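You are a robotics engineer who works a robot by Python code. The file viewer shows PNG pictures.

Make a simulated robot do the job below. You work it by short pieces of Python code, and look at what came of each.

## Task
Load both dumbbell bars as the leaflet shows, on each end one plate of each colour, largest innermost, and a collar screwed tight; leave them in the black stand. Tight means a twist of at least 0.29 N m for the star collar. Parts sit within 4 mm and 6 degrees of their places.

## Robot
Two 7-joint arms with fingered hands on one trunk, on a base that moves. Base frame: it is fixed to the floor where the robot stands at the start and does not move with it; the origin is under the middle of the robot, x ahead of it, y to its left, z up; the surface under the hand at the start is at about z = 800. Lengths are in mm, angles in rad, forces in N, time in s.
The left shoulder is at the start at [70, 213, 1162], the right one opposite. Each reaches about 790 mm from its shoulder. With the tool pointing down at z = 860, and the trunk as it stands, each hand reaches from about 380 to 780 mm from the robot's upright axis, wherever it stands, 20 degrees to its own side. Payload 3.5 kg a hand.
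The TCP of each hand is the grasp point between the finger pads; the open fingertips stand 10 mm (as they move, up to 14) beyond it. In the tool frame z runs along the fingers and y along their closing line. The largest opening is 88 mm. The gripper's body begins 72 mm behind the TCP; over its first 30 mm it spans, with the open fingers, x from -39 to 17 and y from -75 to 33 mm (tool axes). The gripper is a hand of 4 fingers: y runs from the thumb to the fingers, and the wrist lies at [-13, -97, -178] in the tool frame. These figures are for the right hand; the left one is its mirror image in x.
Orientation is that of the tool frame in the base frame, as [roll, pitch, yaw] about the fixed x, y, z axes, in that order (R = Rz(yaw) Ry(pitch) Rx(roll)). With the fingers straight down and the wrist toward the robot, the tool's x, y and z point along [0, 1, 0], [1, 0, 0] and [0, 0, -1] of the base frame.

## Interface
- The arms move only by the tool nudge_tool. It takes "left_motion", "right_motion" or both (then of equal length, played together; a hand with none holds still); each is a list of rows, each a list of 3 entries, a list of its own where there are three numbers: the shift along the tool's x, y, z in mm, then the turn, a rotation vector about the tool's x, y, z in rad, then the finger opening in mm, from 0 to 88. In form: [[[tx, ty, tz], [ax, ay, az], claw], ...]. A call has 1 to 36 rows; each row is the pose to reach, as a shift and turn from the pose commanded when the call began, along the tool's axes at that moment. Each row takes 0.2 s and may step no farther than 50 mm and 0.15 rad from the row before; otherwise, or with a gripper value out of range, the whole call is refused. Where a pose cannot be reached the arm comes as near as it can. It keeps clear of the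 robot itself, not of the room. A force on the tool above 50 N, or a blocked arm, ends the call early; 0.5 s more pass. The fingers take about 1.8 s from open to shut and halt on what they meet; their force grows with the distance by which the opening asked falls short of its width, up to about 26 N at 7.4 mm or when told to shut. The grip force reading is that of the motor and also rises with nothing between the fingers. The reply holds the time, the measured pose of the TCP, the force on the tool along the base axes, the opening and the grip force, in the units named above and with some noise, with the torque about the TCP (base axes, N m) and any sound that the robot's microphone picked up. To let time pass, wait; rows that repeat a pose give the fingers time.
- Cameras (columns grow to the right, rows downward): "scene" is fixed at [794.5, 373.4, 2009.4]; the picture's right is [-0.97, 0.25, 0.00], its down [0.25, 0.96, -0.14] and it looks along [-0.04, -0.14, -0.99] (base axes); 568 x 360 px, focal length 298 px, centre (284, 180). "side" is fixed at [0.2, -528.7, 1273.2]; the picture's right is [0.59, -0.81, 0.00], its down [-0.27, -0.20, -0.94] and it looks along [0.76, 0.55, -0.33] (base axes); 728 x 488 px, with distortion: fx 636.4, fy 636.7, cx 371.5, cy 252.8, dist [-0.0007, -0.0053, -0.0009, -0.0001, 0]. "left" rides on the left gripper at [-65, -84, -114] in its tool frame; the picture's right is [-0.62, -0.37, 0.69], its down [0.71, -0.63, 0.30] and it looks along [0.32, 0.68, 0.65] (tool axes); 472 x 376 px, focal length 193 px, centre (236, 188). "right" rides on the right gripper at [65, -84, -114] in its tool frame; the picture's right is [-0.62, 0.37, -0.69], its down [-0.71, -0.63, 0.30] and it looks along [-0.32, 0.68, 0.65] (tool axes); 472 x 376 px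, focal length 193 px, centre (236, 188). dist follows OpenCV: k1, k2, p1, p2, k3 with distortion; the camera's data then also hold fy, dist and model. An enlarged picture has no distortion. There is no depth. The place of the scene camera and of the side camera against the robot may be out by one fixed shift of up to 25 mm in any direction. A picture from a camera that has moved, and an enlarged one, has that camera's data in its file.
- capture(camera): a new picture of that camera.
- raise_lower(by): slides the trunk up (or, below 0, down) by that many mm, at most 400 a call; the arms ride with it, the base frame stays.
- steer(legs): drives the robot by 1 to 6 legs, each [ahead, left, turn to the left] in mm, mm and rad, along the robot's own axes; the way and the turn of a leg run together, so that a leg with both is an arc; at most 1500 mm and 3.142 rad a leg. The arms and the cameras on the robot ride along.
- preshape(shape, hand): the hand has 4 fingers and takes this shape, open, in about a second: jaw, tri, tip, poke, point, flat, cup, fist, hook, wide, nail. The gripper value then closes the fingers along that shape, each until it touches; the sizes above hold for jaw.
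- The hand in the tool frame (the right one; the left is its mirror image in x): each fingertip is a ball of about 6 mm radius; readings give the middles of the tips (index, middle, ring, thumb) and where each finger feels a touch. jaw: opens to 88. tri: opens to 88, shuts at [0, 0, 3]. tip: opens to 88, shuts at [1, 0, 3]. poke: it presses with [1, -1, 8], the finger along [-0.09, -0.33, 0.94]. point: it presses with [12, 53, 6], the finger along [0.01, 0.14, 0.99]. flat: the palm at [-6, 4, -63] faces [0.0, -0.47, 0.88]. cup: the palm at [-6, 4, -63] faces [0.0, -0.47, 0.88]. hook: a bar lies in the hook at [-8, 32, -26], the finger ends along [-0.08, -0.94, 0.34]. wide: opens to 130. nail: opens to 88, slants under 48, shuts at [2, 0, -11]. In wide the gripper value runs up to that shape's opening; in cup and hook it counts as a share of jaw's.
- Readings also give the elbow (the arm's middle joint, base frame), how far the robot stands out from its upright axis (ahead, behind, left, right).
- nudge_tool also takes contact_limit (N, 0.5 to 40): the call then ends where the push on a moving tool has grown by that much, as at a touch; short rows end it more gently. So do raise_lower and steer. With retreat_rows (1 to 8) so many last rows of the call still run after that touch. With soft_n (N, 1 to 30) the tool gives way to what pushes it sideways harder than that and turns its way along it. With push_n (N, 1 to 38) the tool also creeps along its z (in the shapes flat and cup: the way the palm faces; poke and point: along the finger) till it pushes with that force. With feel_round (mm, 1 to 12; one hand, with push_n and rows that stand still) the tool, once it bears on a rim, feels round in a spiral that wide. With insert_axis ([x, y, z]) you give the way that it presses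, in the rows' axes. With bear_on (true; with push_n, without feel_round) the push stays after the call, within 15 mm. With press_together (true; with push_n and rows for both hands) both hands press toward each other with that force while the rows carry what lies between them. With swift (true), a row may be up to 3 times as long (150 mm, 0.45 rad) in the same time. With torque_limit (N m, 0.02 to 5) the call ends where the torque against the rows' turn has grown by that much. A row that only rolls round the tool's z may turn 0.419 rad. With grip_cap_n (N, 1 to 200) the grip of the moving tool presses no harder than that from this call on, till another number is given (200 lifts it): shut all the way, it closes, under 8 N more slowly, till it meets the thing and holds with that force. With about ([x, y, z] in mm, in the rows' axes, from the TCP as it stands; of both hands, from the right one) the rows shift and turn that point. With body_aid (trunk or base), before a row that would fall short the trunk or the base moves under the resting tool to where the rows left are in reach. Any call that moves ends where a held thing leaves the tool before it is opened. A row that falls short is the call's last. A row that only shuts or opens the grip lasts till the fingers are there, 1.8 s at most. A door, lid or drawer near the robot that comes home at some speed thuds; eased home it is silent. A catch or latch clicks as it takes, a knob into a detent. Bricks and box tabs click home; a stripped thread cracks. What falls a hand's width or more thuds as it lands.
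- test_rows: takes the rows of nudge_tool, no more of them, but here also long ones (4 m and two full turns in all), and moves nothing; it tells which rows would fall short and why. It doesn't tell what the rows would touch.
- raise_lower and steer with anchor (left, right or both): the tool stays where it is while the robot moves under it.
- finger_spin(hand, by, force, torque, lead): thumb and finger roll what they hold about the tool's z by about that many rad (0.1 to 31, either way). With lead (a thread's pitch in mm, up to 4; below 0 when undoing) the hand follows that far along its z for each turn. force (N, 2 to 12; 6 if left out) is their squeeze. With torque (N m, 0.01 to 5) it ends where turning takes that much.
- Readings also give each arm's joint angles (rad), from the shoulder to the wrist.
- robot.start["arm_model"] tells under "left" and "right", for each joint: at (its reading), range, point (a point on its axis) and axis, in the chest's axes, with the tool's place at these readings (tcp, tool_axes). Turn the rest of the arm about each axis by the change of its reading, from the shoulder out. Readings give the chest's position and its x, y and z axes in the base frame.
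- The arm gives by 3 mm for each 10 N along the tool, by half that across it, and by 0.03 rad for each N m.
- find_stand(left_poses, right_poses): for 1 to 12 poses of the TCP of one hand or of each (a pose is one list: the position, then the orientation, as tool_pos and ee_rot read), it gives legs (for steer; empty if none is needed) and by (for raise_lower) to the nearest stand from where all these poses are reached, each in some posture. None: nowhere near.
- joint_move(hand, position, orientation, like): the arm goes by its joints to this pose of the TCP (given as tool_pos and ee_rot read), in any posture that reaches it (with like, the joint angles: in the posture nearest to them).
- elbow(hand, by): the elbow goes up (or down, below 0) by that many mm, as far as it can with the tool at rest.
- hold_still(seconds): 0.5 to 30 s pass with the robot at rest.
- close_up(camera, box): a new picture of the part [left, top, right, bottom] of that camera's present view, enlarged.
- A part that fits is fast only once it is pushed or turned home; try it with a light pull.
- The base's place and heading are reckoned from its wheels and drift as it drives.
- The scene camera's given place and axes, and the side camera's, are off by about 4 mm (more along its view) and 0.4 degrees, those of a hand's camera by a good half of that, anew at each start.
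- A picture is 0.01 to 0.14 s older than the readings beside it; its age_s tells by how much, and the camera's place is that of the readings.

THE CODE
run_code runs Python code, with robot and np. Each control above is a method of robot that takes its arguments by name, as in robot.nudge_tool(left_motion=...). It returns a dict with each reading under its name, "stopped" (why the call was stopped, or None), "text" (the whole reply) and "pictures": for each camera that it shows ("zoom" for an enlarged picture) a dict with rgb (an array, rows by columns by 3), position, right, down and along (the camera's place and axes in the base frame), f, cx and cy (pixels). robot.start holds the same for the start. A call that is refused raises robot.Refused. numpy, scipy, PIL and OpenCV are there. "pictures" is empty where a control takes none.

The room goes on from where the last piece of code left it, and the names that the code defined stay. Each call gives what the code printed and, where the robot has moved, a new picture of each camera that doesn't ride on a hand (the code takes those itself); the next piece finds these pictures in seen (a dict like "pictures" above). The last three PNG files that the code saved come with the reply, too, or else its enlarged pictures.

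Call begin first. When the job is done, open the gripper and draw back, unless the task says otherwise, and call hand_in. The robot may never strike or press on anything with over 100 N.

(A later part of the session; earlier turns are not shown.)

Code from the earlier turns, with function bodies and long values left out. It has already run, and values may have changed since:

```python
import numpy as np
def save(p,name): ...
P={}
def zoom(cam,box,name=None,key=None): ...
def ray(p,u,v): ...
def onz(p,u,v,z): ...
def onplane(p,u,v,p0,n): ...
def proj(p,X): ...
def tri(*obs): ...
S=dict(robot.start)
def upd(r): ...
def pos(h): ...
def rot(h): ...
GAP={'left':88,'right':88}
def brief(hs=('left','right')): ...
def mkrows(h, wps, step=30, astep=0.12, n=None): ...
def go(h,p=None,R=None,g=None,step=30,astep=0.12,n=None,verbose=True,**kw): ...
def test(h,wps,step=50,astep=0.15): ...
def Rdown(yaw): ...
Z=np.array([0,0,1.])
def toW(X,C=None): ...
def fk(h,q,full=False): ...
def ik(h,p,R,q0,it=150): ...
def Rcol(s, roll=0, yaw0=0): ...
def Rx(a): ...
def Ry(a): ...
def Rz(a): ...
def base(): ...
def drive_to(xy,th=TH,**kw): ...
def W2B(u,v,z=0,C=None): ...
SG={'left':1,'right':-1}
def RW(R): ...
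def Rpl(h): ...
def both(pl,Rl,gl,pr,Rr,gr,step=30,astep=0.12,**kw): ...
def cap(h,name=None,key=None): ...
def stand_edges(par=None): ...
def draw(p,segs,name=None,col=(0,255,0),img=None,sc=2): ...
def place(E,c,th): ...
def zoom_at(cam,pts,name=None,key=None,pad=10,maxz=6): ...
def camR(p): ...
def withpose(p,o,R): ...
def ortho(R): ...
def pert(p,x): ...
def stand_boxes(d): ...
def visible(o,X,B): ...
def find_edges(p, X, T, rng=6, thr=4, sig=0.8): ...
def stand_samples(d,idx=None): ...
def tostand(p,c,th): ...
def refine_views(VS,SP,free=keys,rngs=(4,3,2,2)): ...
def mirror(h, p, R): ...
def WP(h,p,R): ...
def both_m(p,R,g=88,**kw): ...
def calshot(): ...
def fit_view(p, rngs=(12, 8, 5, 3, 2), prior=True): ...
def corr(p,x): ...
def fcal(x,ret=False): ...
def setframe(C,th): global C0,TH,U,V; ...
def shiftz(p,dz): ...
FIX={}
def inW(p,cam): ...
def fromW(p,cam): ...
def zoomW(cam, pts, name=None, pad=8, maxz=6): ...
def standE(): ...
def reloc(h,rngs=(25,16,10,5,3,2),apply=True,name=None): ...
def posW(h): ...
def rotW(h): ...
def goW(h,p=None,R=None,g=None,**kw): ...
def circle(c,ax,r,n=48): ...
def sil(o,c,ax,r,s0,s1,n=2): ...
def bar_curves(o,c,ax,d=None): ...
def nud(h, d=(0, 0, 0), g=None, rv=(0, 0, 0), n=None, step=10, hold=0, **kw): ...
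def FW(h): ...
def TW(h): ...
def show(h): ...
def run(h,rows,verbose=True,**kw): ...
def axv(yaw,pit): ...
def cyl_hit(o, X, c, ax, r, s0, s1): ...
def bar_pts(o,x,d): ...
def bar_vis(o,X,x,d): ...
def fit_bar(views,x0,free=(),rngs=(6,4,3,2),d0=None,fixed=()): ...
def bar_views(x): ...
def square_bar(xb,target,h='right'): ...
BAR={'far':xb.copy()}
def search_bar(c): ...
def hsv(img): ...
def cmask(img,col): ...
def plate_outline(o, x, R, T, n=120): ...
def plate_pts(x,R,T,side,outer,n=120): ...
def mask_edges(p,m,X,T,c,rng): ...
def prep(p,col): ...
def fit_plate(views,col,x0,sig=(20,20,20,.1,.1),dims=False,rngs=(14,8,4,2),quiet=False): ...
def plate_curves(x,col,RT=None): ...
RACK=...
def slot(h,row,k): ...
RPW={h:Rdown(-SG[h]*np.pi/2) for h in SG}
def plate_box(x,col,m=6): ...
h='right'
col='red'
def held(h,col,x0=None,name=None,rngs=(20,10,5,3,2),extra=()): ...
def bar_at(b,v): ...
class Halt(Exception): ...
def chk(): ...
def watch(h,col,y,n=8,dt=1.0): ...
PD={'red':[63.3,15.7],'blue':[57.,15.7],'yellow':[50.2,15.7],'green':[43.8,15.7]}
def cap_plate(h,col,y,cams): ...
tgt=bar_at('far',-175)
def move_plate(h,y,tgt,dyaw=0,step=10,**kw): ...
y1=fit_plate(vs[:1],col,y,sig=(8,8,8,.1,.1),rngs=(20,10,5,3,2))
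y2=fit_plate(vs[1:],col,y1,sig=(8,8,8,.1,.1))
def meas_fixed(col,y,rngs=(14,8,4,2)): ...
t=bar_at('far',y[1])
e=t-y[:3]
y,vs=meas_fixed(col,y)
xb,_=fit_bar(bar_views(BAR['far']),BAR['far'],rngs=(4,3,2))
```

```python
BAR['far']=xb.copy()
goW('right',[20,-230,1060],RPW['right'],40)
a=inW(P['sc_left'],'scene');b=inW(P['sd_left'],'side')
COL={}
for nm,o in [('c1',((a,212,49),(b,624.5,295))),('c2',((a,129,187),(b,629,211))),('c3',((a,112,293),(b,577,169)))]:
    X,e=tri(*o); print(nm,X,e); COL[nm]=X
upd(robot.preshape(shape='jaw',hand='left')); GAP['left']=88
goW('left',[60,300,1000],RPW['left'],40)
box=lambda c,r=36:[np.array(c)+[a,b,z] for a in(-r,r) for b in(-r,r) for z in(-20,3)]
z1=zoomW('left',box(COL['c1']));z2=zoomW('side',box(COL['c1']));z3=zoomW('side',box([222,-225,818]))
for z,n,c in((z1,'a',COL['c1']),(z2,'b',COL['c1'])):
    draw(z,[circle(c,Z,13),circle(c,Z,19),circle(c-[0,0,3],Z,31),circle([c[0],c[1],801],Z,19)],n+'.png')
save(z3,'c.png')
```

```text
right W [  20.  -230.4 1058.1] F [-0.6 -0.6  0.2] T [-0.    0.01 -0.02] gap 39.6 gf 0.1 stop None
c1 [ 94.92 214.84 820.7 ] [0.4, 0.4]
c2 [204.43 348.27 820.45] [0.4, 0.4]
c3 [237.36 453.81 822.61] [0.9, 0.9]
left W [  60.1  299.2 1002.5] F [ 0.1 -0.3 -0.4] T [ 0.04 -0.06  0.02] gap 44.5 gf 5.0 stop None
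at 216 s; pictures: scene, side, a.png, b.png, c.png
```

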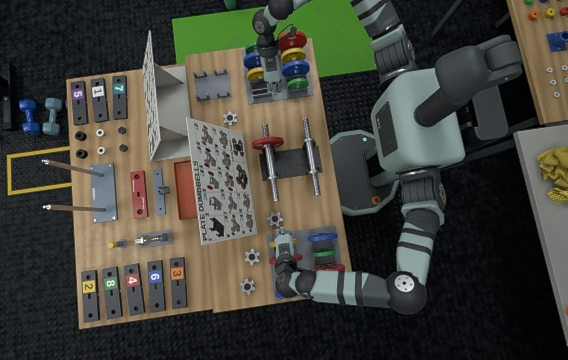

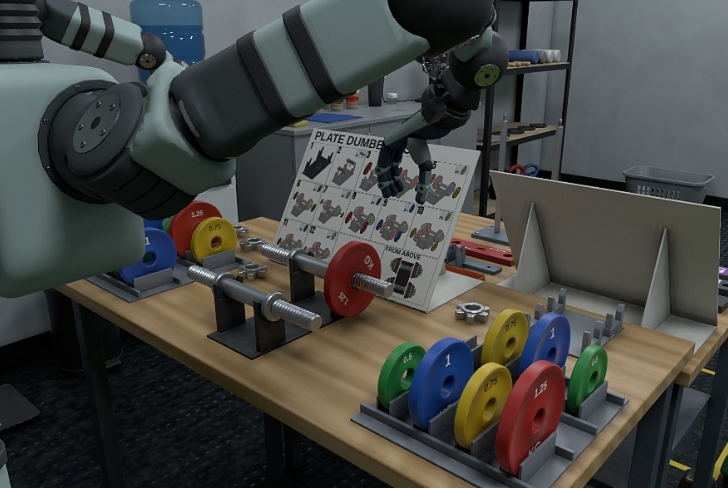

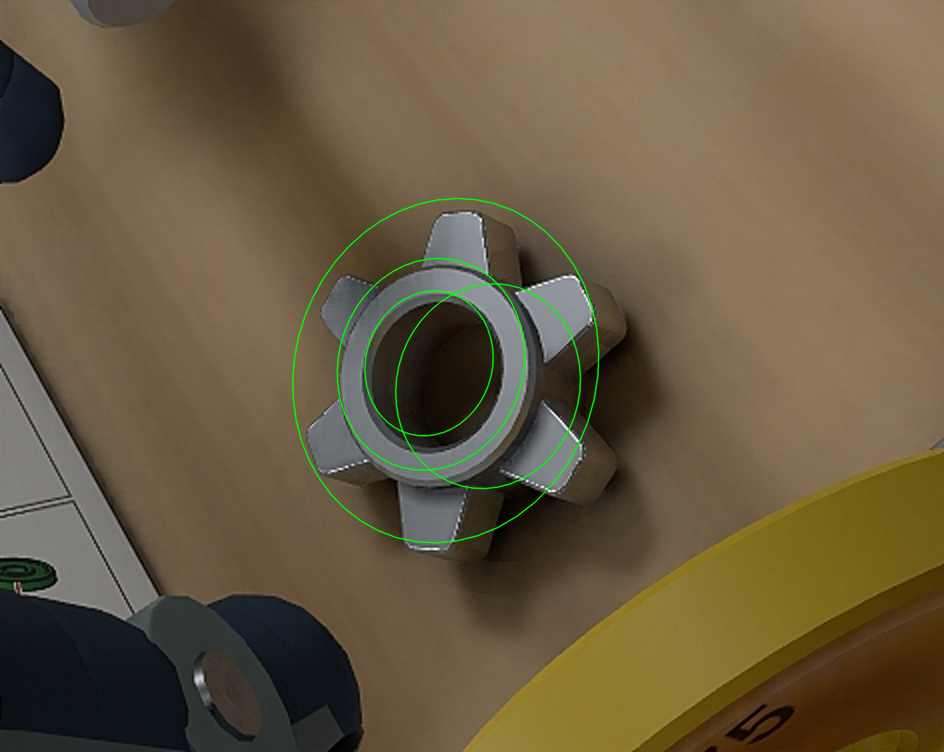

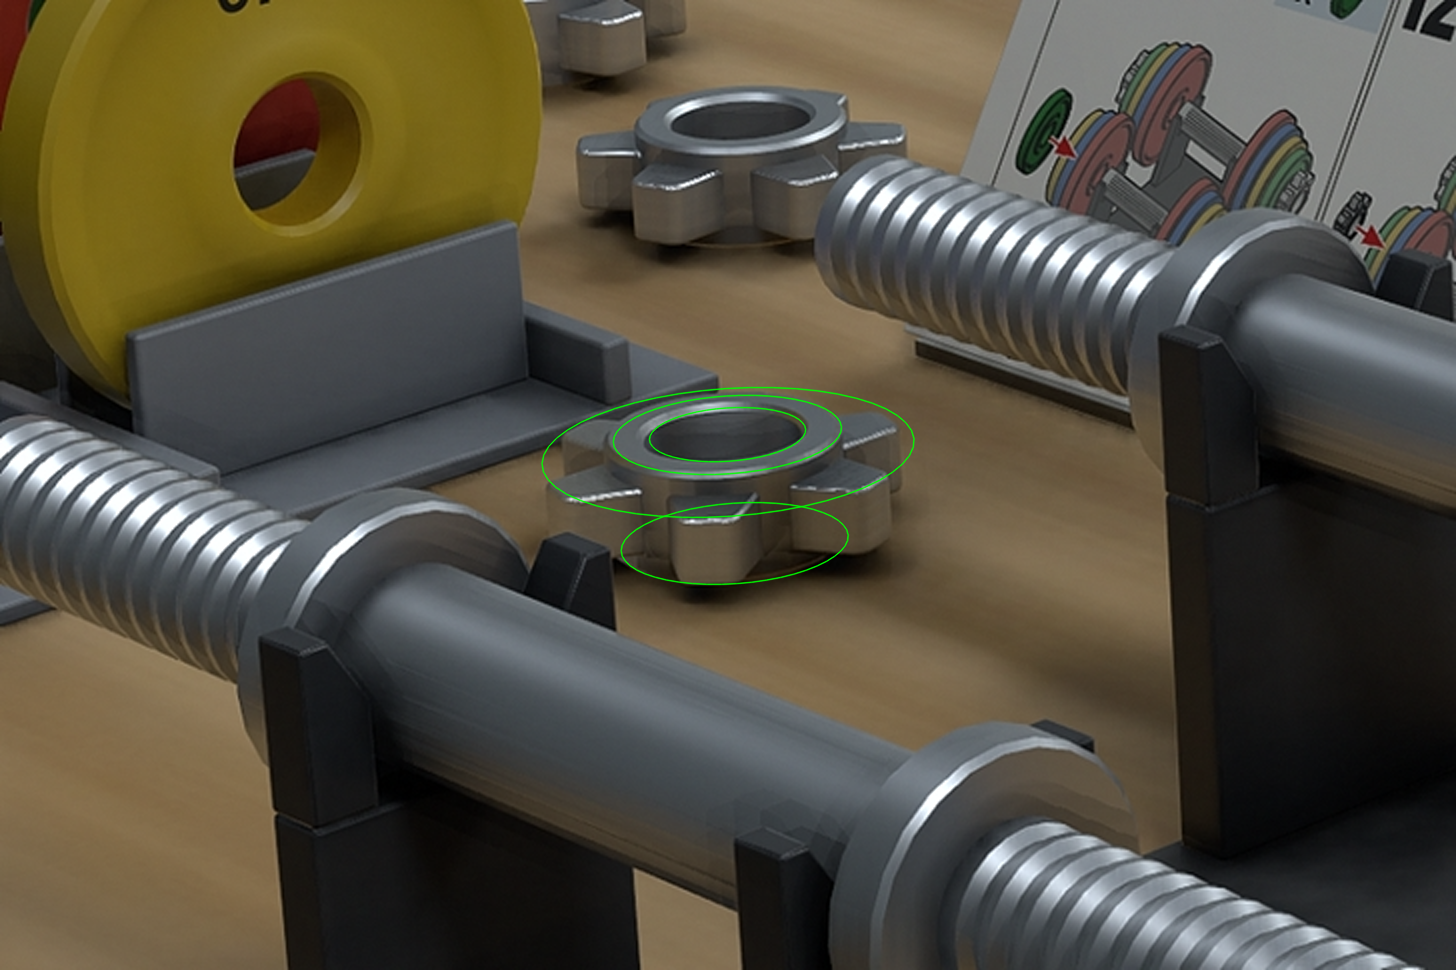

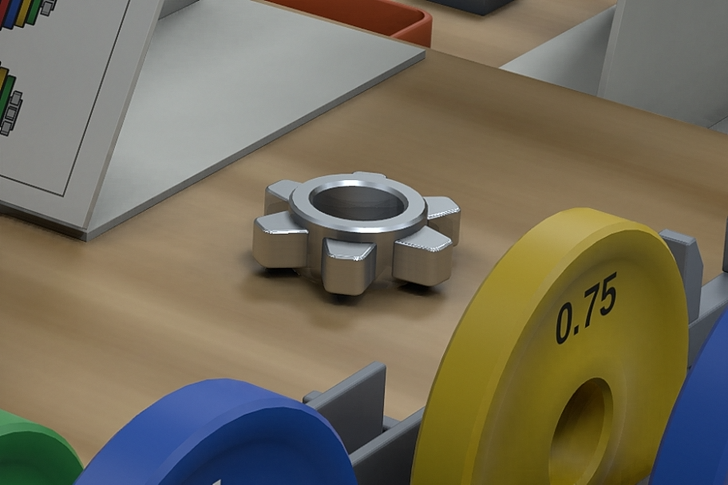

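```python
GH={'red':35.,'blue':30.,'yellow':30.,'green':29.}
CAPN={'red':20,'blue':17,'yellow':15,'green':13}
ZC={c:802.5+PD[c][0] for c in PD}
def slot(h,row,k): return np.r_[(75. if row=='far' else -75.),SG[h]*(308.+59.3*k),ZC[RACK[h][(row,k)]],0,0]
def hover(h,row,k,name=None):
    col=RACK[h][(row,k)]; x=slot(h,row,k)
    if posW(h)[2]<965: nud(h,[0,0,975-posW(h)[2]],step=25); chk()
    goW(h,[x[0]-3,x[1],975],RPW[h],38,step=30); chk()
    z=zoomW(h,plate_box(x,col)); y=fit_plate([z],col,x,sig=(6,6,2,.03,.03),rngs=(20,10,5,3,2))
    if name: draw(z,plate_curves(y,col),name,sc=1)
    if np.abs(y[:3]-x[:3]).max()>7: raise Halt('plate not where expected')
    return col,y
def grip_plate(h,col,y):
    p=np.array([y[0]-3,y[1],ZC[col]+GH[col]]); R=Rz(-SG[h]*0.04)@RPW[h]
    goW(h,p+[0,0,PD[col][0]-GH[col]+22],R,34,step=20); chk()
    goW(h,p,R,34,step=8,contact_limit=5); chk()
    nud(h,g=0,hold=2,grip_cap_n=CAPN[col]); chk(); print('  tips',S[h+'_fingertips'],S.get(h+'_touch'))
h='left'; col,y=hover(h,'far',1,'a.png'); grip_plate(h,col,y)
nud(h,[0,0,12],step=4,hold=1); chk()
y[2]+=9; y,vs=held(h,col,y,name='b.png'); print('in hand',y[:3]-posW(h))
```

```text
left W [ 71.7 368.1 974.2] F [ 0.5 -0.7 -0.5] T [-0.02 -0.01  0.  ] gap 38.0 gf 0.0 stop None
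red c [ 75.17 369.53 869.36] yaw,pit [-0.04 -0.04]  n [67] in 0.84 sd [0.08 0.1  0.25] [0.07 0.08]
left W [ 72.4 369.2 950.3] F [ 0.1  1.1 -0.3] T [-0.    0.01 -0.02] gap 34.1 gf 0.1 stop None
left W [ 72.  369.8 898.9] F [ 0.  -0.3 -0.5] T [-0.01 -0.    0.03] gap 34.3 gf 0.1 stop None
left W [ 71.9 369.4 898.8] F [-0.4 -0.1  0.1] T [-0.02  0.03 -0.07] gap 11.1 gf 19.9 stop None
  tips [[-4.3, 11.7, 2.6], [10.1, 11.3, 2.8], [23.2, 10.6, -0.2], [-0.5, -12.2, 2.6]] [[-5.3, 8.3, 3.0], [9.8, 6.9, 3.2], [22.8, 6.7, -0.4], [0.4, -7.9, 2.2]]
left W [ 72.1 370.7 912.2] F [  0.3  -0.8 -12.3] T [0.02 0.04 0.  ] gap 9.6 gf 19.2 stop None
red c [ 74.69 370.4  879.56] yaw,pit [ 2.06 -0.79]  n [61] in 0.87 sd [0.07 0.1  0.14] [0.1  0.11]
in hand [  2.63  -0.27 -32.64]
at 224 s; pictures: scene, side, a.png, b.png
```

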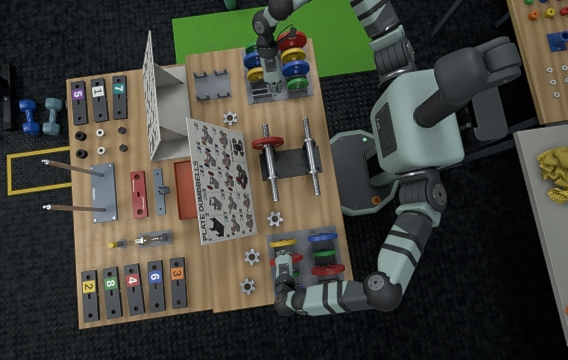

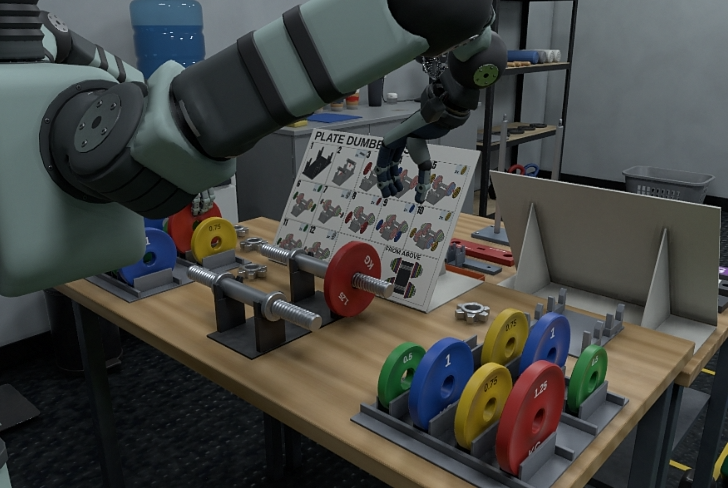

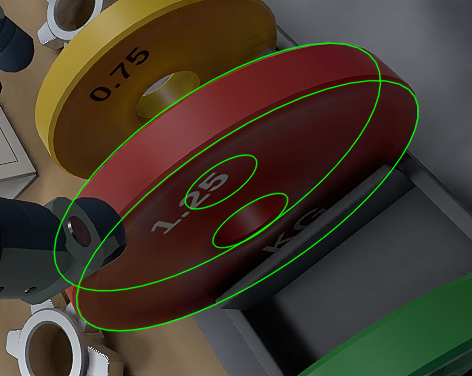

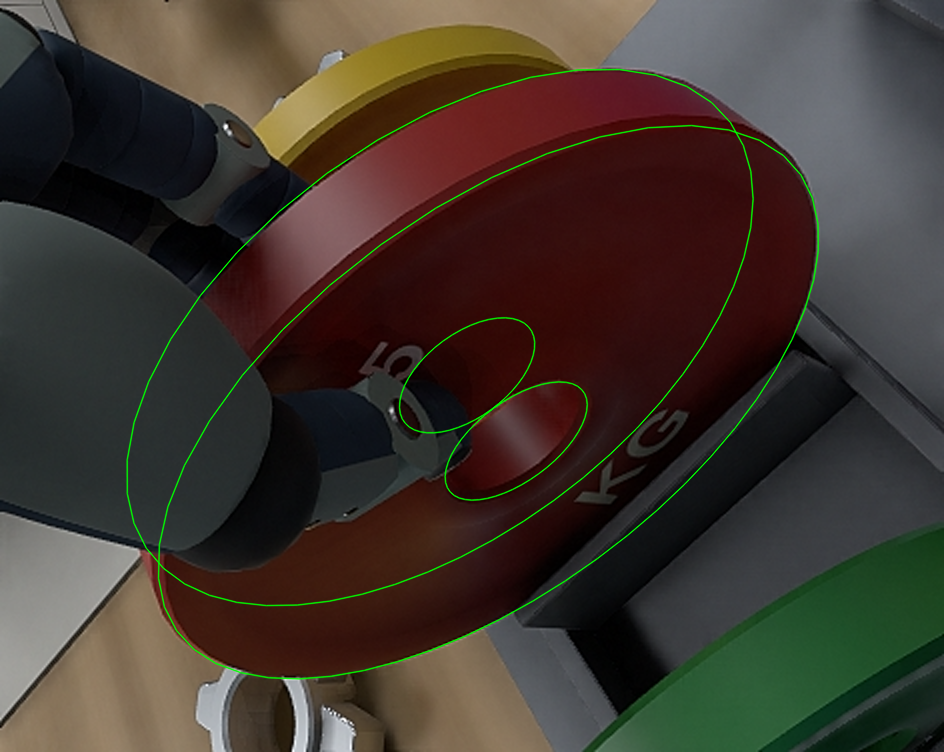

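```python
def path_plate(h,y,wps,dyaw=0,step=18):
    # carry the held plate's centre through waypoints (W), in one call
    R=rotW(h); rows=[]; prev=y[:3].copy(); L=[np.linalg.norm(np.array(w)-p) for w,p in zip(wps,[y[:3]]+[np.array(w) for w in wps[:-1]])]; done=0
    for j,w in enumerate(wps):
        w=np.array(w,float); n=max(1,int(np.ceil(L[j]/step)))
        for i in range(1,n+1):
            p=prev+(w-prev)*i/n; s=0 if j==0 and len(wps)>1 else (1 if j>1 else i/n)
            rows.append([(R.T@(p-y[:3])).tolist(),(R.T@np.array([0,0,dyaw*s])).tolist(),0.])
        prev=w
    r=run(h,rows,about=(R.T@(y[:3]-posW(h))).tolist()); y=y.copy(); y[:3]=prev; y[3]+=dyaw; return y
t=bar_at('far',185)
y=path_plate(h,y,[[y[0],y[1],988],[t[0],225,985],[t[0],185,905]],dyaw=-0.045); chk()
y1,vs1=held(h,col,y,name='a.png'); print('in hand',y1[:3]-posW(h))
y,vs=meas_fixed(col,y1)
draw(vs[0],plate_curves(y,col),'b.png');draw(vs[1],plate_curves(y,col),'c.png');
```

```text
left W [ 74.  185.6 937.9] F [ -0.6   0.6 -12.4] T [-0.03  0.04 -0.03] gap 9.4 gf 20.1 stop None
red c [ 76.49 185.96 902.06] yaw,pit [-3.02  1.07]  n [96] in 0.94 sd [0.08 0.09 0.13] [0.06 0.07]
in hand [  2.49   0.34 -35.84]
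red c [ 75.29 185.86 903.76] yaw,pit [-3.38  0.74]  n [58, 93] in 0.81 sd [0.07 0.07 0.07] [0.06 0.09]
at 230 s; pictures: scene, side, a.png, b.png, c.png
```

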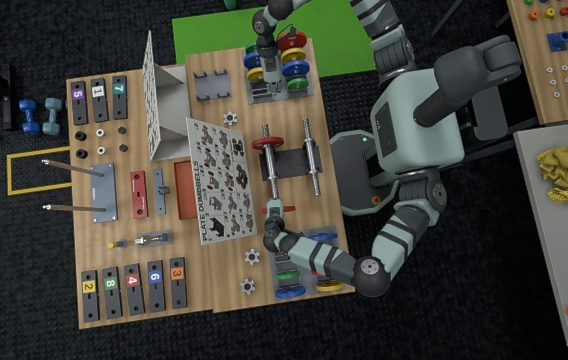

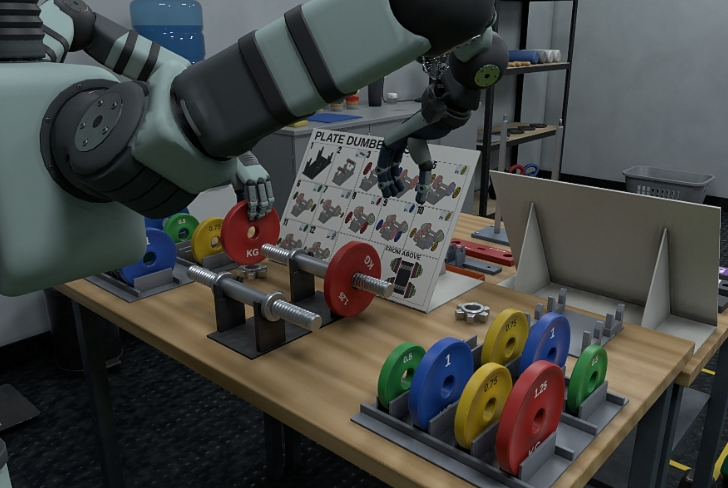

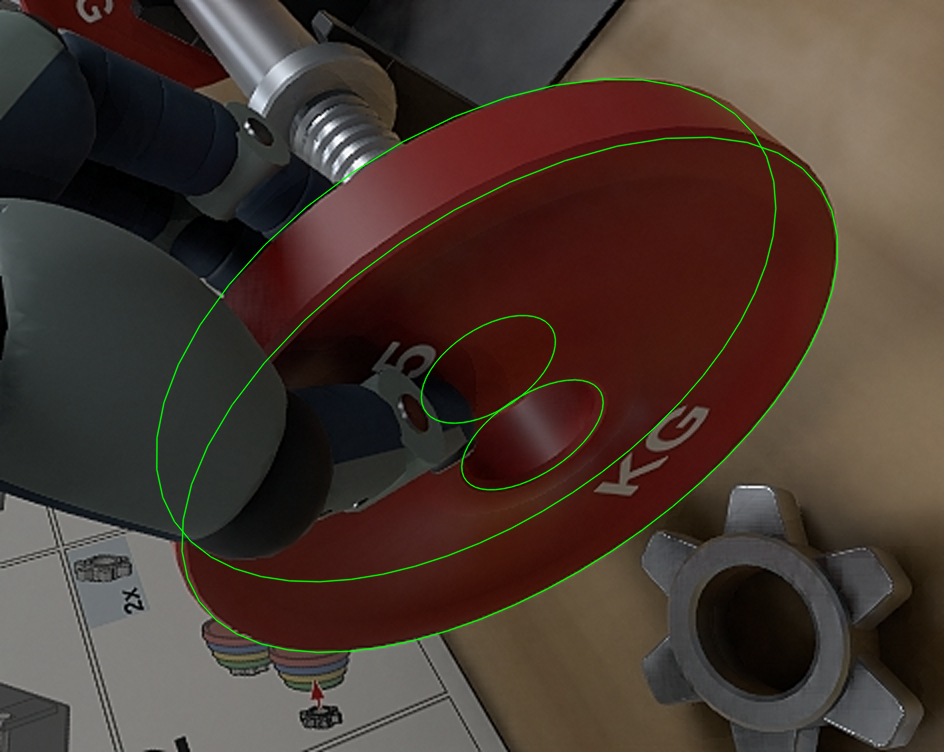

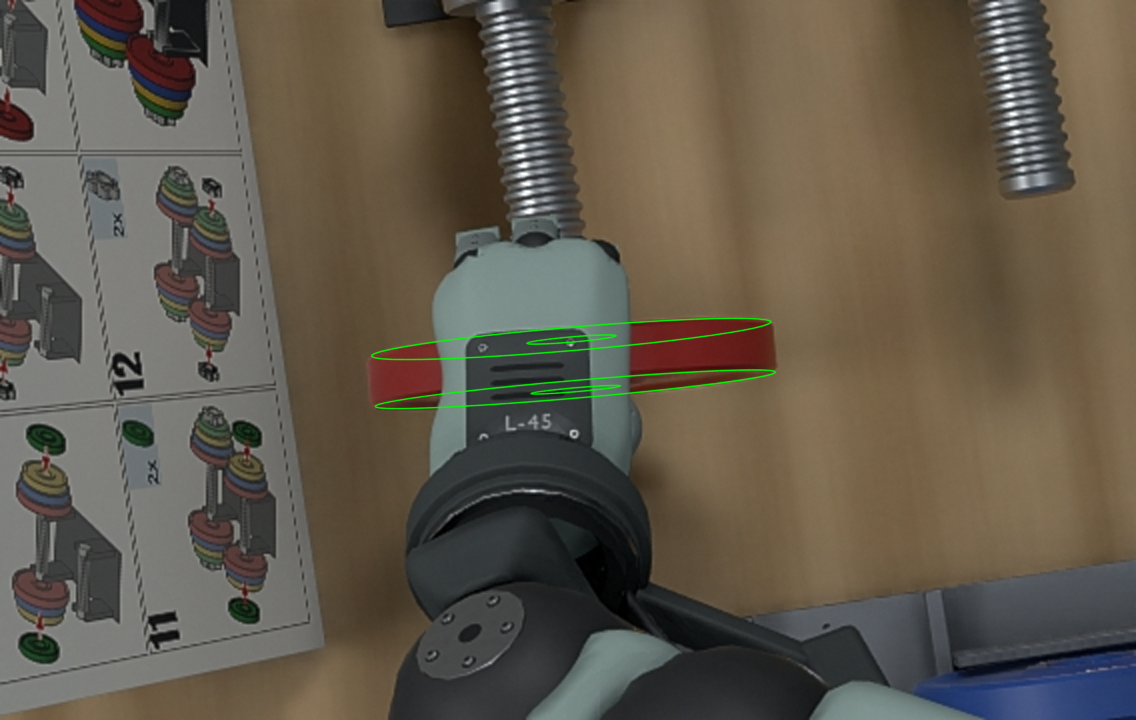

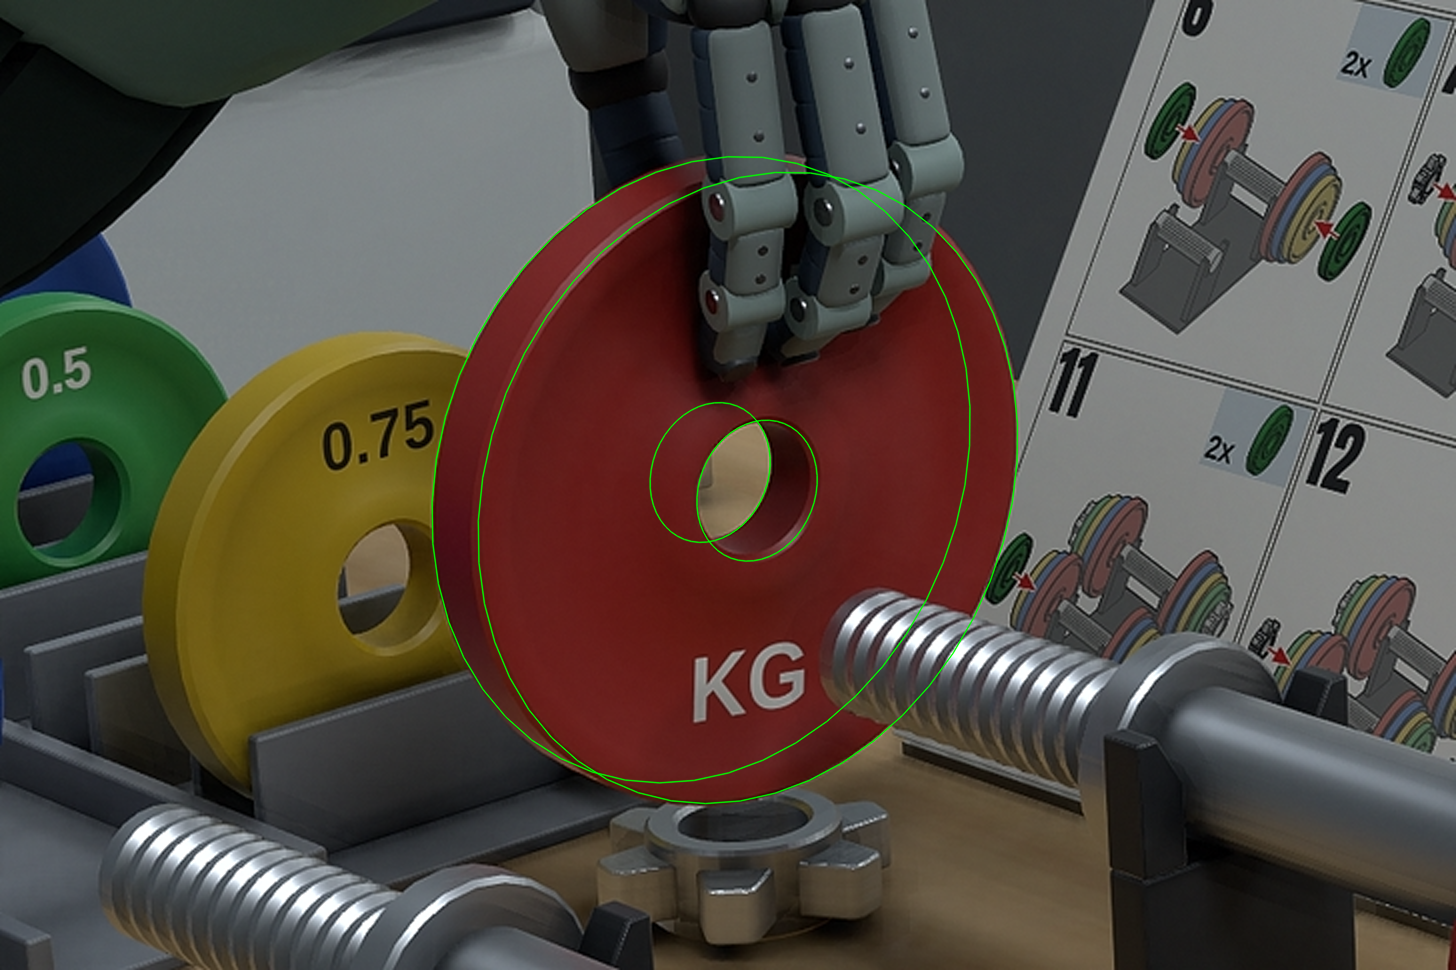

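```python
def line_up(h,b,col,y,gap=7.5):
    s=SG[h]; vend=BAR[b][1]+s*152.6; v0=vend+s*(PD[col][1]/2+gap)
    y=move_plate(h,y,bar_at(b,v0)+[0,0,0.3],dyaw=float(np.clip(BAR[b][3]-y[3],-.1,.1))*0.8,step=8); chk()
    for it in range(4):
        y,vs=meas_fixed(col,y); e=bar_at(b,y[1])-y[:3]; print('  err',e)
        if max(abs(e[0]),abs(e[2]))<2.0: break
        if max(abs(e[0]),abs(e[2]))>10: raise Halt('far off')
        y=move_plate(h,y,bar_at(b,v0)+[0,0,0.2],step=4); chk()
    return y,e,vs
def slide_on(h,b,col,y,e,vto,lim=6):
    s=SG[h]; R=rotW(h); d=bar_at(b,vto)-y[:3]+[0,0,0.2]; first=np.array([e[0],-s*1.0,e[2]+0.2])
    n=int(np.ceil(abs(d[1])/4.5)); rows=[[(R.T@first).tolist(),[0,0,0],0.]]+[[(R.T@(first+(d-first)*i/n)).tolist(),[0,0,0],0.] for i in range(1,n+1)]
    p0=posW(h); r=run(h,rows,contact_limit=lim); y=y.copy(); y[:3]+=posW(h)-p0
    return meas_fixed(col,y)
y,e,vs=line_up(h,'far',col,y)
y,vs=slide_on(h,'far',col,y,e,BAR['far'][1]+67.7+7.85+3)
draw(vs[0],plate_curves(y,col),'b.png',sc=1);draw(vs[1],plate_curves(y,col),'c.png');
```

```text
left W [ 78.1 164.7 910.2] F [  0.6   0.1 -11.6] T [-0.03 -0.04  0.  ] gap 8.8 gf 20.1 stop None
red c [ 79.22 166.56 875.79] yaw,pit [-0.01  1.04]  n [52, 82] in 0.90 sd [0.07 0.07 0.07] [0.06 0.08]
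  err [-1.38  0.    0.37]
left W [ 76.2  75.4 912.3] F [ -1.    0.4 -10.4] T [-0.01  0.01 -0.02] gap 9.0 gf 20.3 stop None
red c [ 78.14  78.08 876.09] yaw,pit [1.08 2.67]  n [57, 57] in 0.89 sd [0.09 0.08 0.11] [0.08 0.1 ]
at 236 s; pictures: scene, side, b.png, c.png
```

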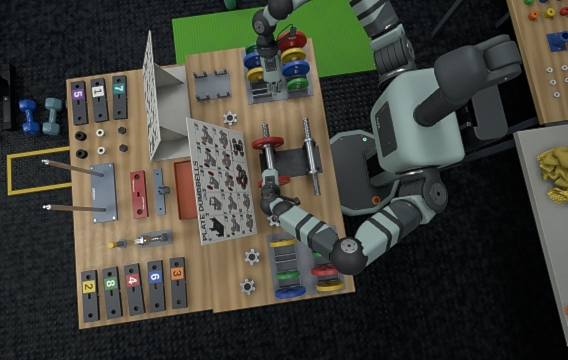

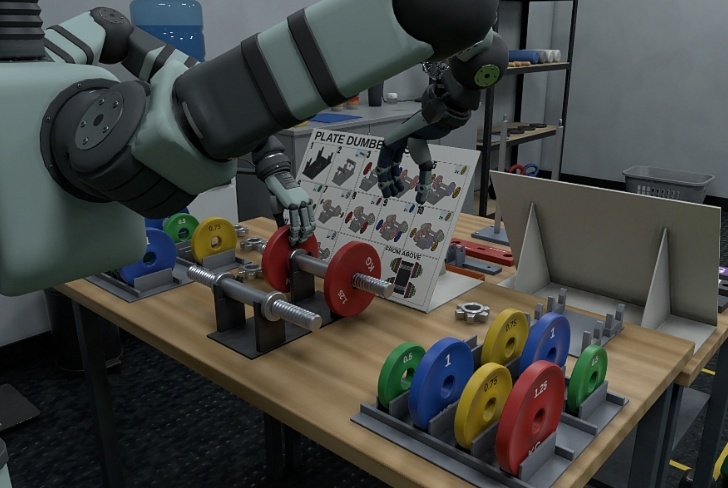

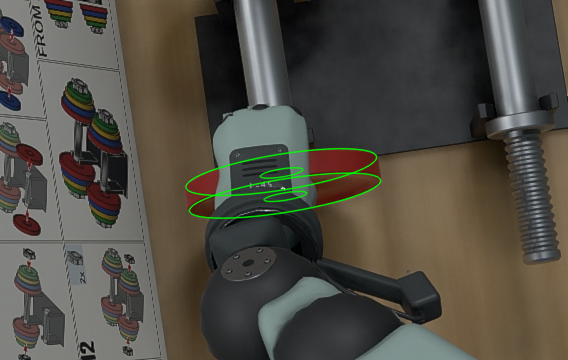

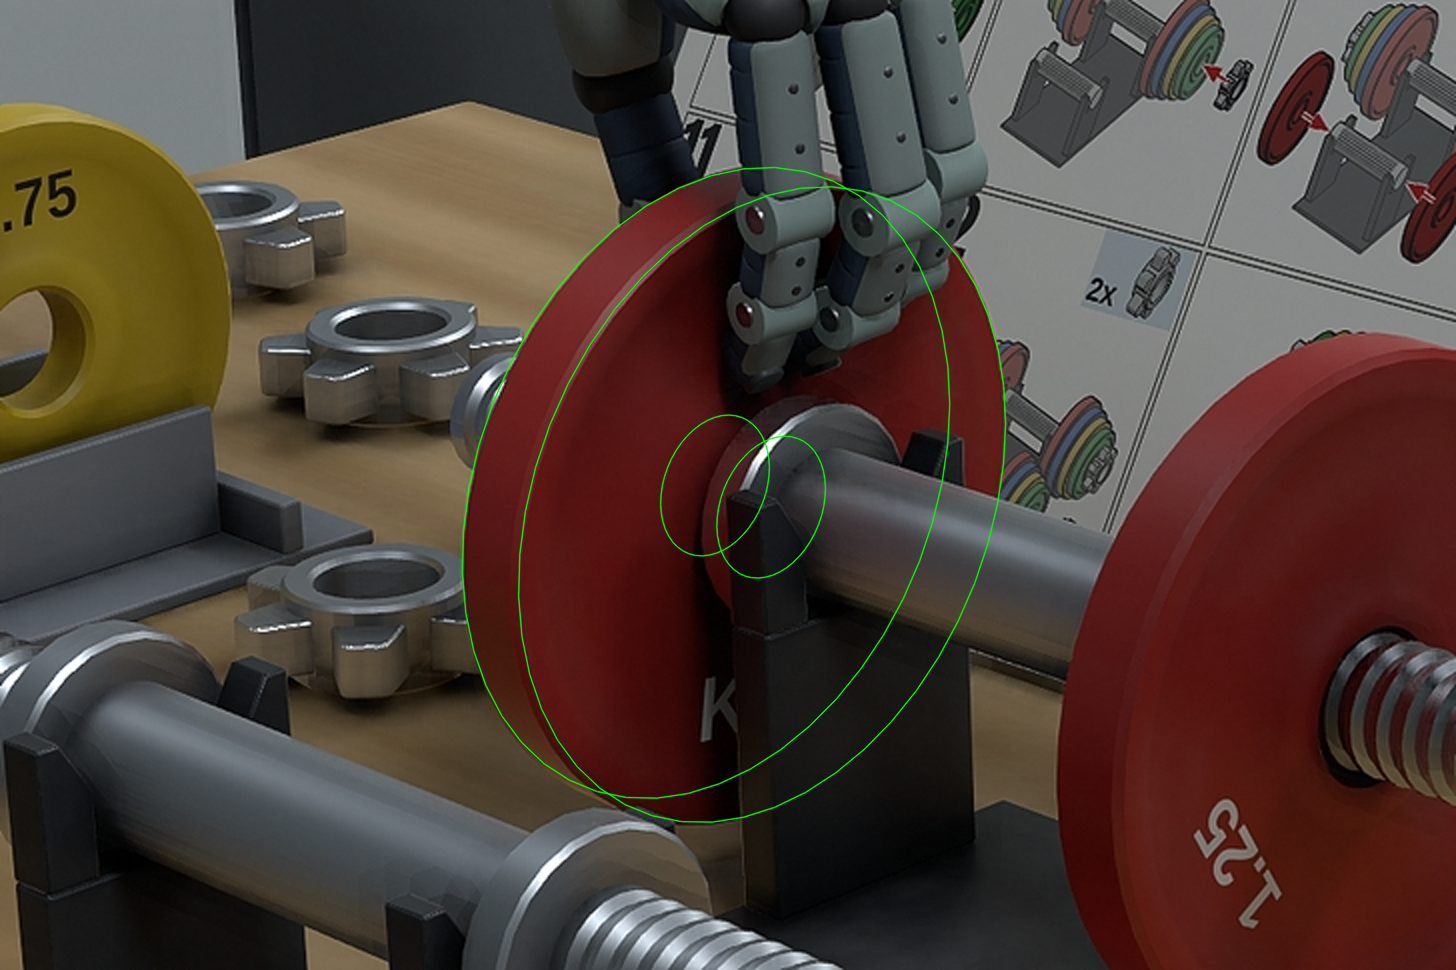

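```python
r=nud(h,[0,-4.5,0],step=1.2,contact_limit=3)
r=nud(h,[0,0,-3.5],step=2); r=nud(h,g=30,hold=2); r=nud(h,[0,0,80],step=15)
y[1]=75; y,vs=meas_fixed(col,y)
goW('left',[20,260,1020],RPW['left'],38)
xb,_=fit_bar(bar_views(BAR['far']),BAR['far'],rngs=(4,3,2)); BAR['far']=xb.copy()
def fetch(h,row,k,b,ztop=None):
    col,y=hover(h,row,k); grip_plate(h,col,y); s=SG[h]; R=PD[col][0]
    tops=[ZC[c]+PD[c][0]+2 for (r_,k_),c in RACK[h].items() if k_<k and r_==row and (h,r_,k_) not in TAKEN]+[838]
    zc=max(tops)+R+16
    nud(h,[0,0,12],step=4,hold=1); chk(); y[2]=ZC[col]+10
    y,vs=held(h,col,y); print('  in hand',y[:3]-posW(h))
    t=bar_at(b,s*185); zl=max(t[2],832+R) if (h=='left' and b=='far') else t[2]+3
    y=path_plate(h,y,[[y[0],y[1],zc],[t[0],s*235,zc],[t[0],s*185,zl]],dyaw=-s*0.02); chk(); TAKEN.add((h,row,k))
    y1,vs1=held(h,col,y); print('  in hand',y1[:3]-posW(h))
    y,vs=meas_fixed(col,y1)
    if np.linalg.norm(y[:3]-y1[:3])>6: raise Halt('cameras disagree')
    return col,y,vs
TAKEN={('right','far',0),('left','far',1)}
h='right'; col,y,vs=fetch(h,'far',2,'far')
yd=fit_plate(vs,col,y,sig=(20,20,5,.2,.1),rngs=(3,2,2),dims=True); PD[col]=[float(yd[5]),float(yd[6])]
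y,e,vs=line_up(h,'far',col,y)
y,vs=slide_on(h,'far',col,y,e,-125)
draw(vs[0],plate_curves(y,col),'b.png',sc=1);draw(vs[1],plate_curves(y,col),'c.png');
```

```text
| ["stopped in row 4 (left hand): the force on the tool changed by as much as was asked; the commanded pose now lies on the row's line, as far along as the tool got"]
left W [ 77.6  74.1 913.1] F [ -0.5   0.9 -10.2] T [-0.03  0.05 -0.01] gap 9.1 gf 19.9 stop stopped in row 4 (left hand): the force on the tool changed by as much as was asked; the commanded pose now lies on the row's line, as far along as the tool got
left W [ 76.7  73.7 912.1] F [-0.8  2.5 -2.2] T [-0.01  0.03 -0.01] gap 9.4 gf 19.6 stop None
left W [ 75.4  73.5 912.3] F [-0.8  0.6 -0.3] T [0.02 0.01 0.  ] gap 29.2 gf 0.1 stop None
left W [ 77.8  72.2 987. ] F [ 0.3 -0.2  0.5] T [ 0.    0.   -0.01] gap 29.1 gf 0.0 stop None
red c [ 78.35  74.89 876.01] yaw,pit [ 2.47 -0.25]  n [52, 73] in 0.90 sd [0.09 0.08 0.07] [0.07 0.09]
left W [  20.   262.  1019.3] F [ 0.5 -0.9 -0.6] T [-0.02 -0.04 -0.01] gap 35.4 gf 0.1 stop None
bar c [ 79.62  -1.04 876.14] yaw,pitch deg [0.53 0.01] n 591 in 0.83 {}
right W [  75.  -425.2  973.2] F [-0.7  0.2  0. ] T [ 0.03  0.   -0.04] gap 38.8 gf 0.0 stop None
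blue c [  78.37 -426.83  860.71] yaw,pit [-0.05  2.44]  n [52] in 0.71 sd [0.27 0.22 0.57] [0.16 0.11]
right W [  73.2 -426.1  937. ] F [-0.3 -0.1  0.2] T [-0.03  0.03 -0.02] gap 35.1 gf 0.1 stop None
right W [  75.4 -428.3  890.4] F [-0.3  0.6  0.1] T [ 0.03 -0.02  0.  ] gap 34.9 gf 0.0 stop None
right W [  75.5 -428.   890.7] F [ 0.2 -0.1 -0.2] T [ 0.02 -0.02  0.08] gap 12.2 gf 17.0 stop None
  tips [[5.5, 9.9, 3.1], [-9.3, 7.5, 3.0], [-23.4, 7.7, 0.8], [-0.1, -15.4, 2.9]] [[5.3, 4.7, 2.8], [-8.7, 4.0, 3.1], [-22.8, 3.5, 1.3], [-0.3, -10.9, 2.2]]
right W [  75.  -427.8  903.6] F [-0.3 -0.3 -9.8] T [0.03 0.01 0.02] gap 8.6 gf 17.3 stop None
blue c [  75.65 -431.04  872.83] yaw,pit [-0.67  0.51]  n [74] in 0.91 sd [0.05 0.08 0.15] [0.08 0.09]
  in hand [  0.69  -3.27 -30.77]
right W [  80.  -181.1  907.9] F [  0.5  -0.5 -10.3] T [ 0.04 -0.02  0.01] gap 8.6 gf 17.3 stop None
blue c [  80.67 -185.39  876.71] yaw,pit [-1.    0.16]  n [97] in 0.92 sd [0.09 0.09 0.15] [0.07 0.07]
  in hand [  0.64  -4.26 -31.19]
blue c [  80.52 -183.77  876.18] yaw,pit [-1.37 -0.07]  n [89, 98] in 0.89 sd [0.08 0.06 0.07] [0.06 0.07]
blue c [  80.41 -183.82  876.17] yaw,pit [-1.15 -0.01] ('R,T', array([57.22, 15.79])) n [86, 98] in 0.97 sd [0.07 0.04 0.06] [0.07 0.07]
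right W [  81.6 -165.5  908.7] F [ 1.  -0.6 -9.1] T [0.02 0.   0.  ] gap 8.6 gf 17.0 stop None
blue c [  81.55 -168.59  877.  ] yaw,pit [0.39 0.57]  n [78, 95] in 0.92 sd [0.07 0.04 0.06] [0.05 0.06]
  err [-0.37  0.   -0.89]
right W [  82.4 -126.1  908.5] F [ 0.1 -2.3 -8.9] T [ 0.13  0.   -0.01] gap 8.4 gf 17.6 stop None
blue c [  80.48 -127.75  876.6 ] yaw,pit [0.5  0.26]  n [35, 105] in 0.90 sd [0.09 0.07 0.07] [0.06 0.08]
at 264 s; pictures: scene, side, b.png, c.png
```

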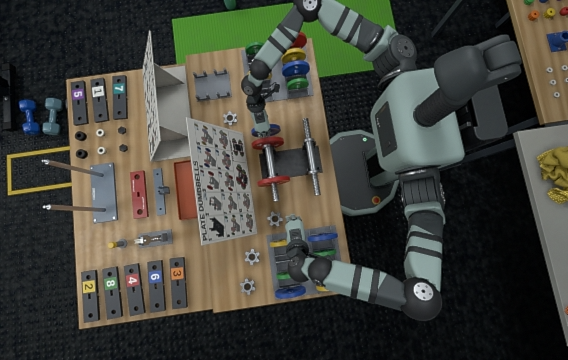

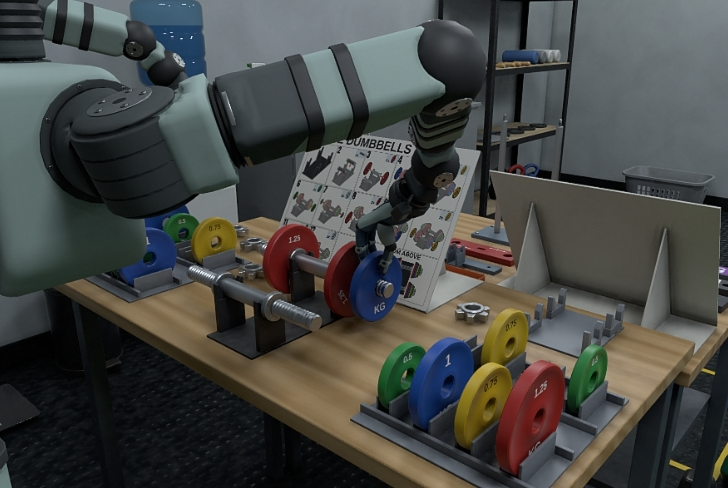

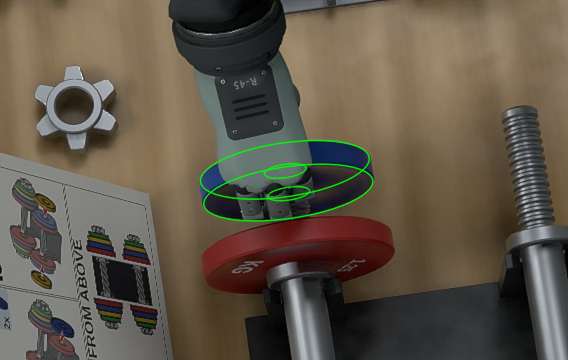

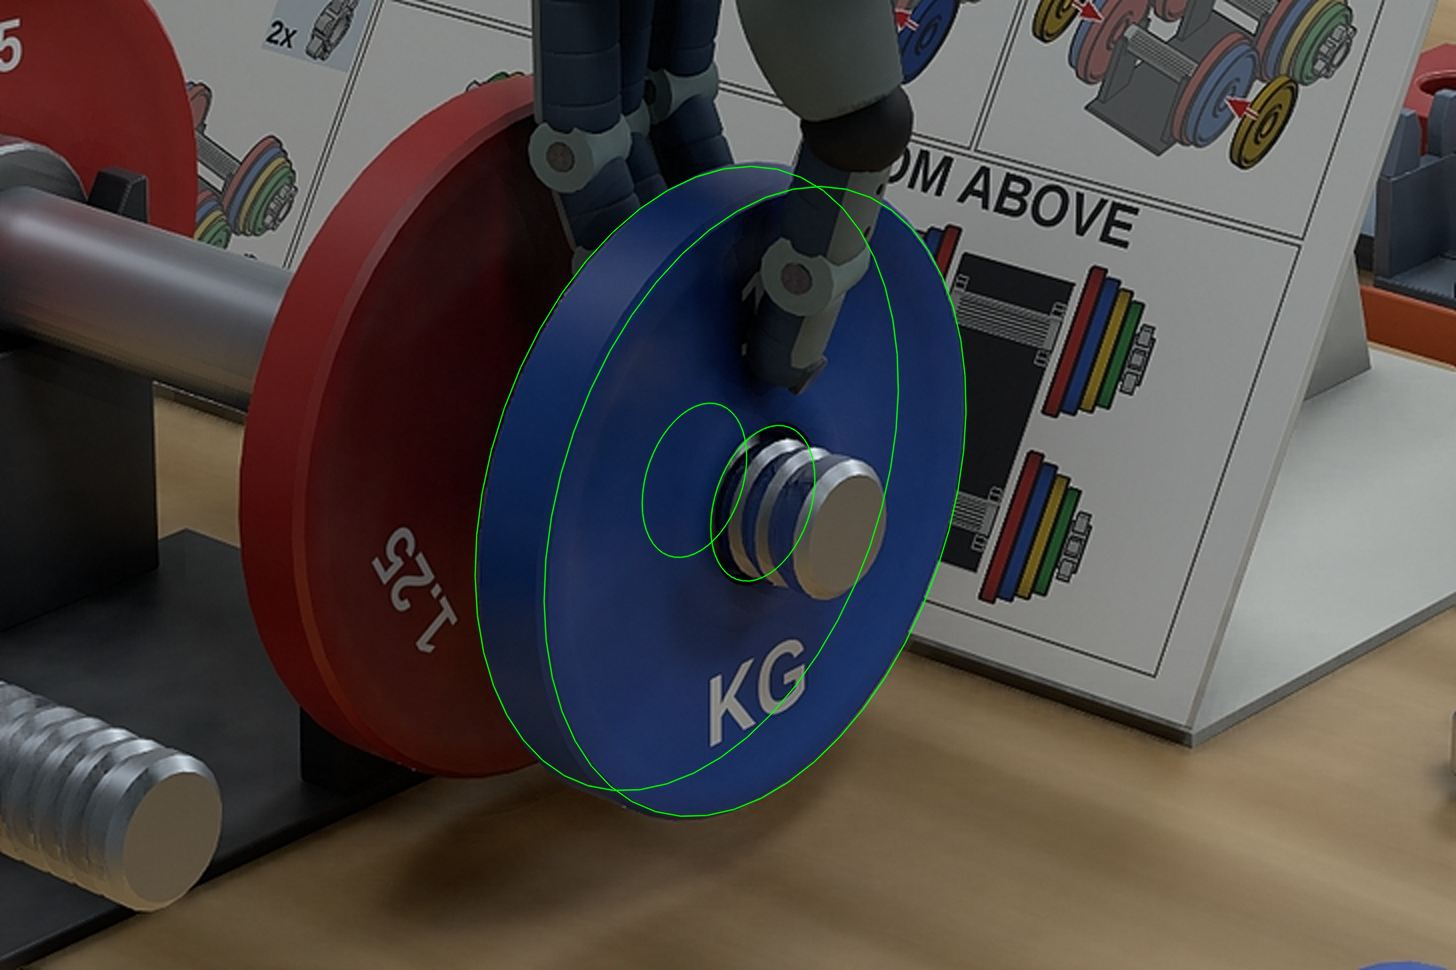

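```python
def release_plate(h,g=22):
    s=SG[h]
    nud(h,[0,s*1.5,-3],step=2); nud(h,g=g,hold=2); nud(h,[0,0,30],step=6,contact_limit=6); chk(); nud(h,[0,0,50],step=15)
release_plate(h)
y,vs=meas_fixed(col,y); yr,_=meas_fixed('red',np.r_[80,-76.7,875.5,0,0])
# profile toward the side camera
o=FIX['side'][0]; pt=np.array([0,-230,990.]); d=(o-pt);d[2]=0;d/=np.linalg.norm(d); a=np.arctan2(-d[1],-d[0]); print(o,np.degrees(a))
goW(h,pt,Rdown(np.pi/2+a),15)
upd(robot.hold_still(seconds=0.5))
def toolgrid(h,z,xs=(0,)):
    p,R=posW(h),rotW(h); segs=[]
    for x_ in xs:
        for yy in range(-50,51,10): segs.append(np.array([p+R@[x_,yy,-70],p+R@[x_,yy,20]]))
        for zz in range(-70,21,10): segs.append(np.array([p+R@[x_,-50,zz],p+R@[x_,50,zz]]))
    return segs
z=zoomW('side',np.concatenate(toolgrid(h,None)),pad=2); draw(z,toolgrid(h,z),'a.png'); print(S['right_fingertips'])
```

```text
right W [  81.4 -125.1  907.9] F [-1.1 -3.6 -6.8] T [0.16 0.01 0.  ] gap 8.4 gf 16.8 stop None
right W [  80.3 -128.4  906.9] F [-1.8 -8.5 -1.6] T [ 0.15 -0.06 -0.03] gap 22.4 gf 0.1 stop None
right W [  80.9 -125.1  933.7] F [ 0.4 -0.9  0.1] T [0.01 0.01 0.  ] gap 21.5 gf 0.1 stop None
right W [  80.5 -125.5  986. ] F [ 0.2 -0.3  0.8] T [0.04 0.   0.  ] gap 21.9 gf 0.0 stop None
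blue c [  80.58 -127.82  875.63] yaw,pit [ 0.27 -0.21]  n [43, 114] in 0.89 sd [0.08 0.06 0.06] [0.07 0.08]
red c [ 79.88 -77.68 875.32] yaw,pit [ 0.5  -0.14]  n [102, 76] in 0.86 sd [0.08 0.05 0.08] [0.07 0.07]
[-637.45 -755.28 1269.44] 39.489572817334135
right W [  -0.4 -227.3  989.9] F [0.  0.7 0.2] T [0.02 0.02 0.01] gap 15.9 gf 0.1 stop None
[[4.9, 13.5, 3.4], [-8.6, 12.9, 3.2], [-23.2, 13.9, 0.4], [-0.4, -13.9, 1.9]]
at 274 s; pictures: scene, side, a.png
```

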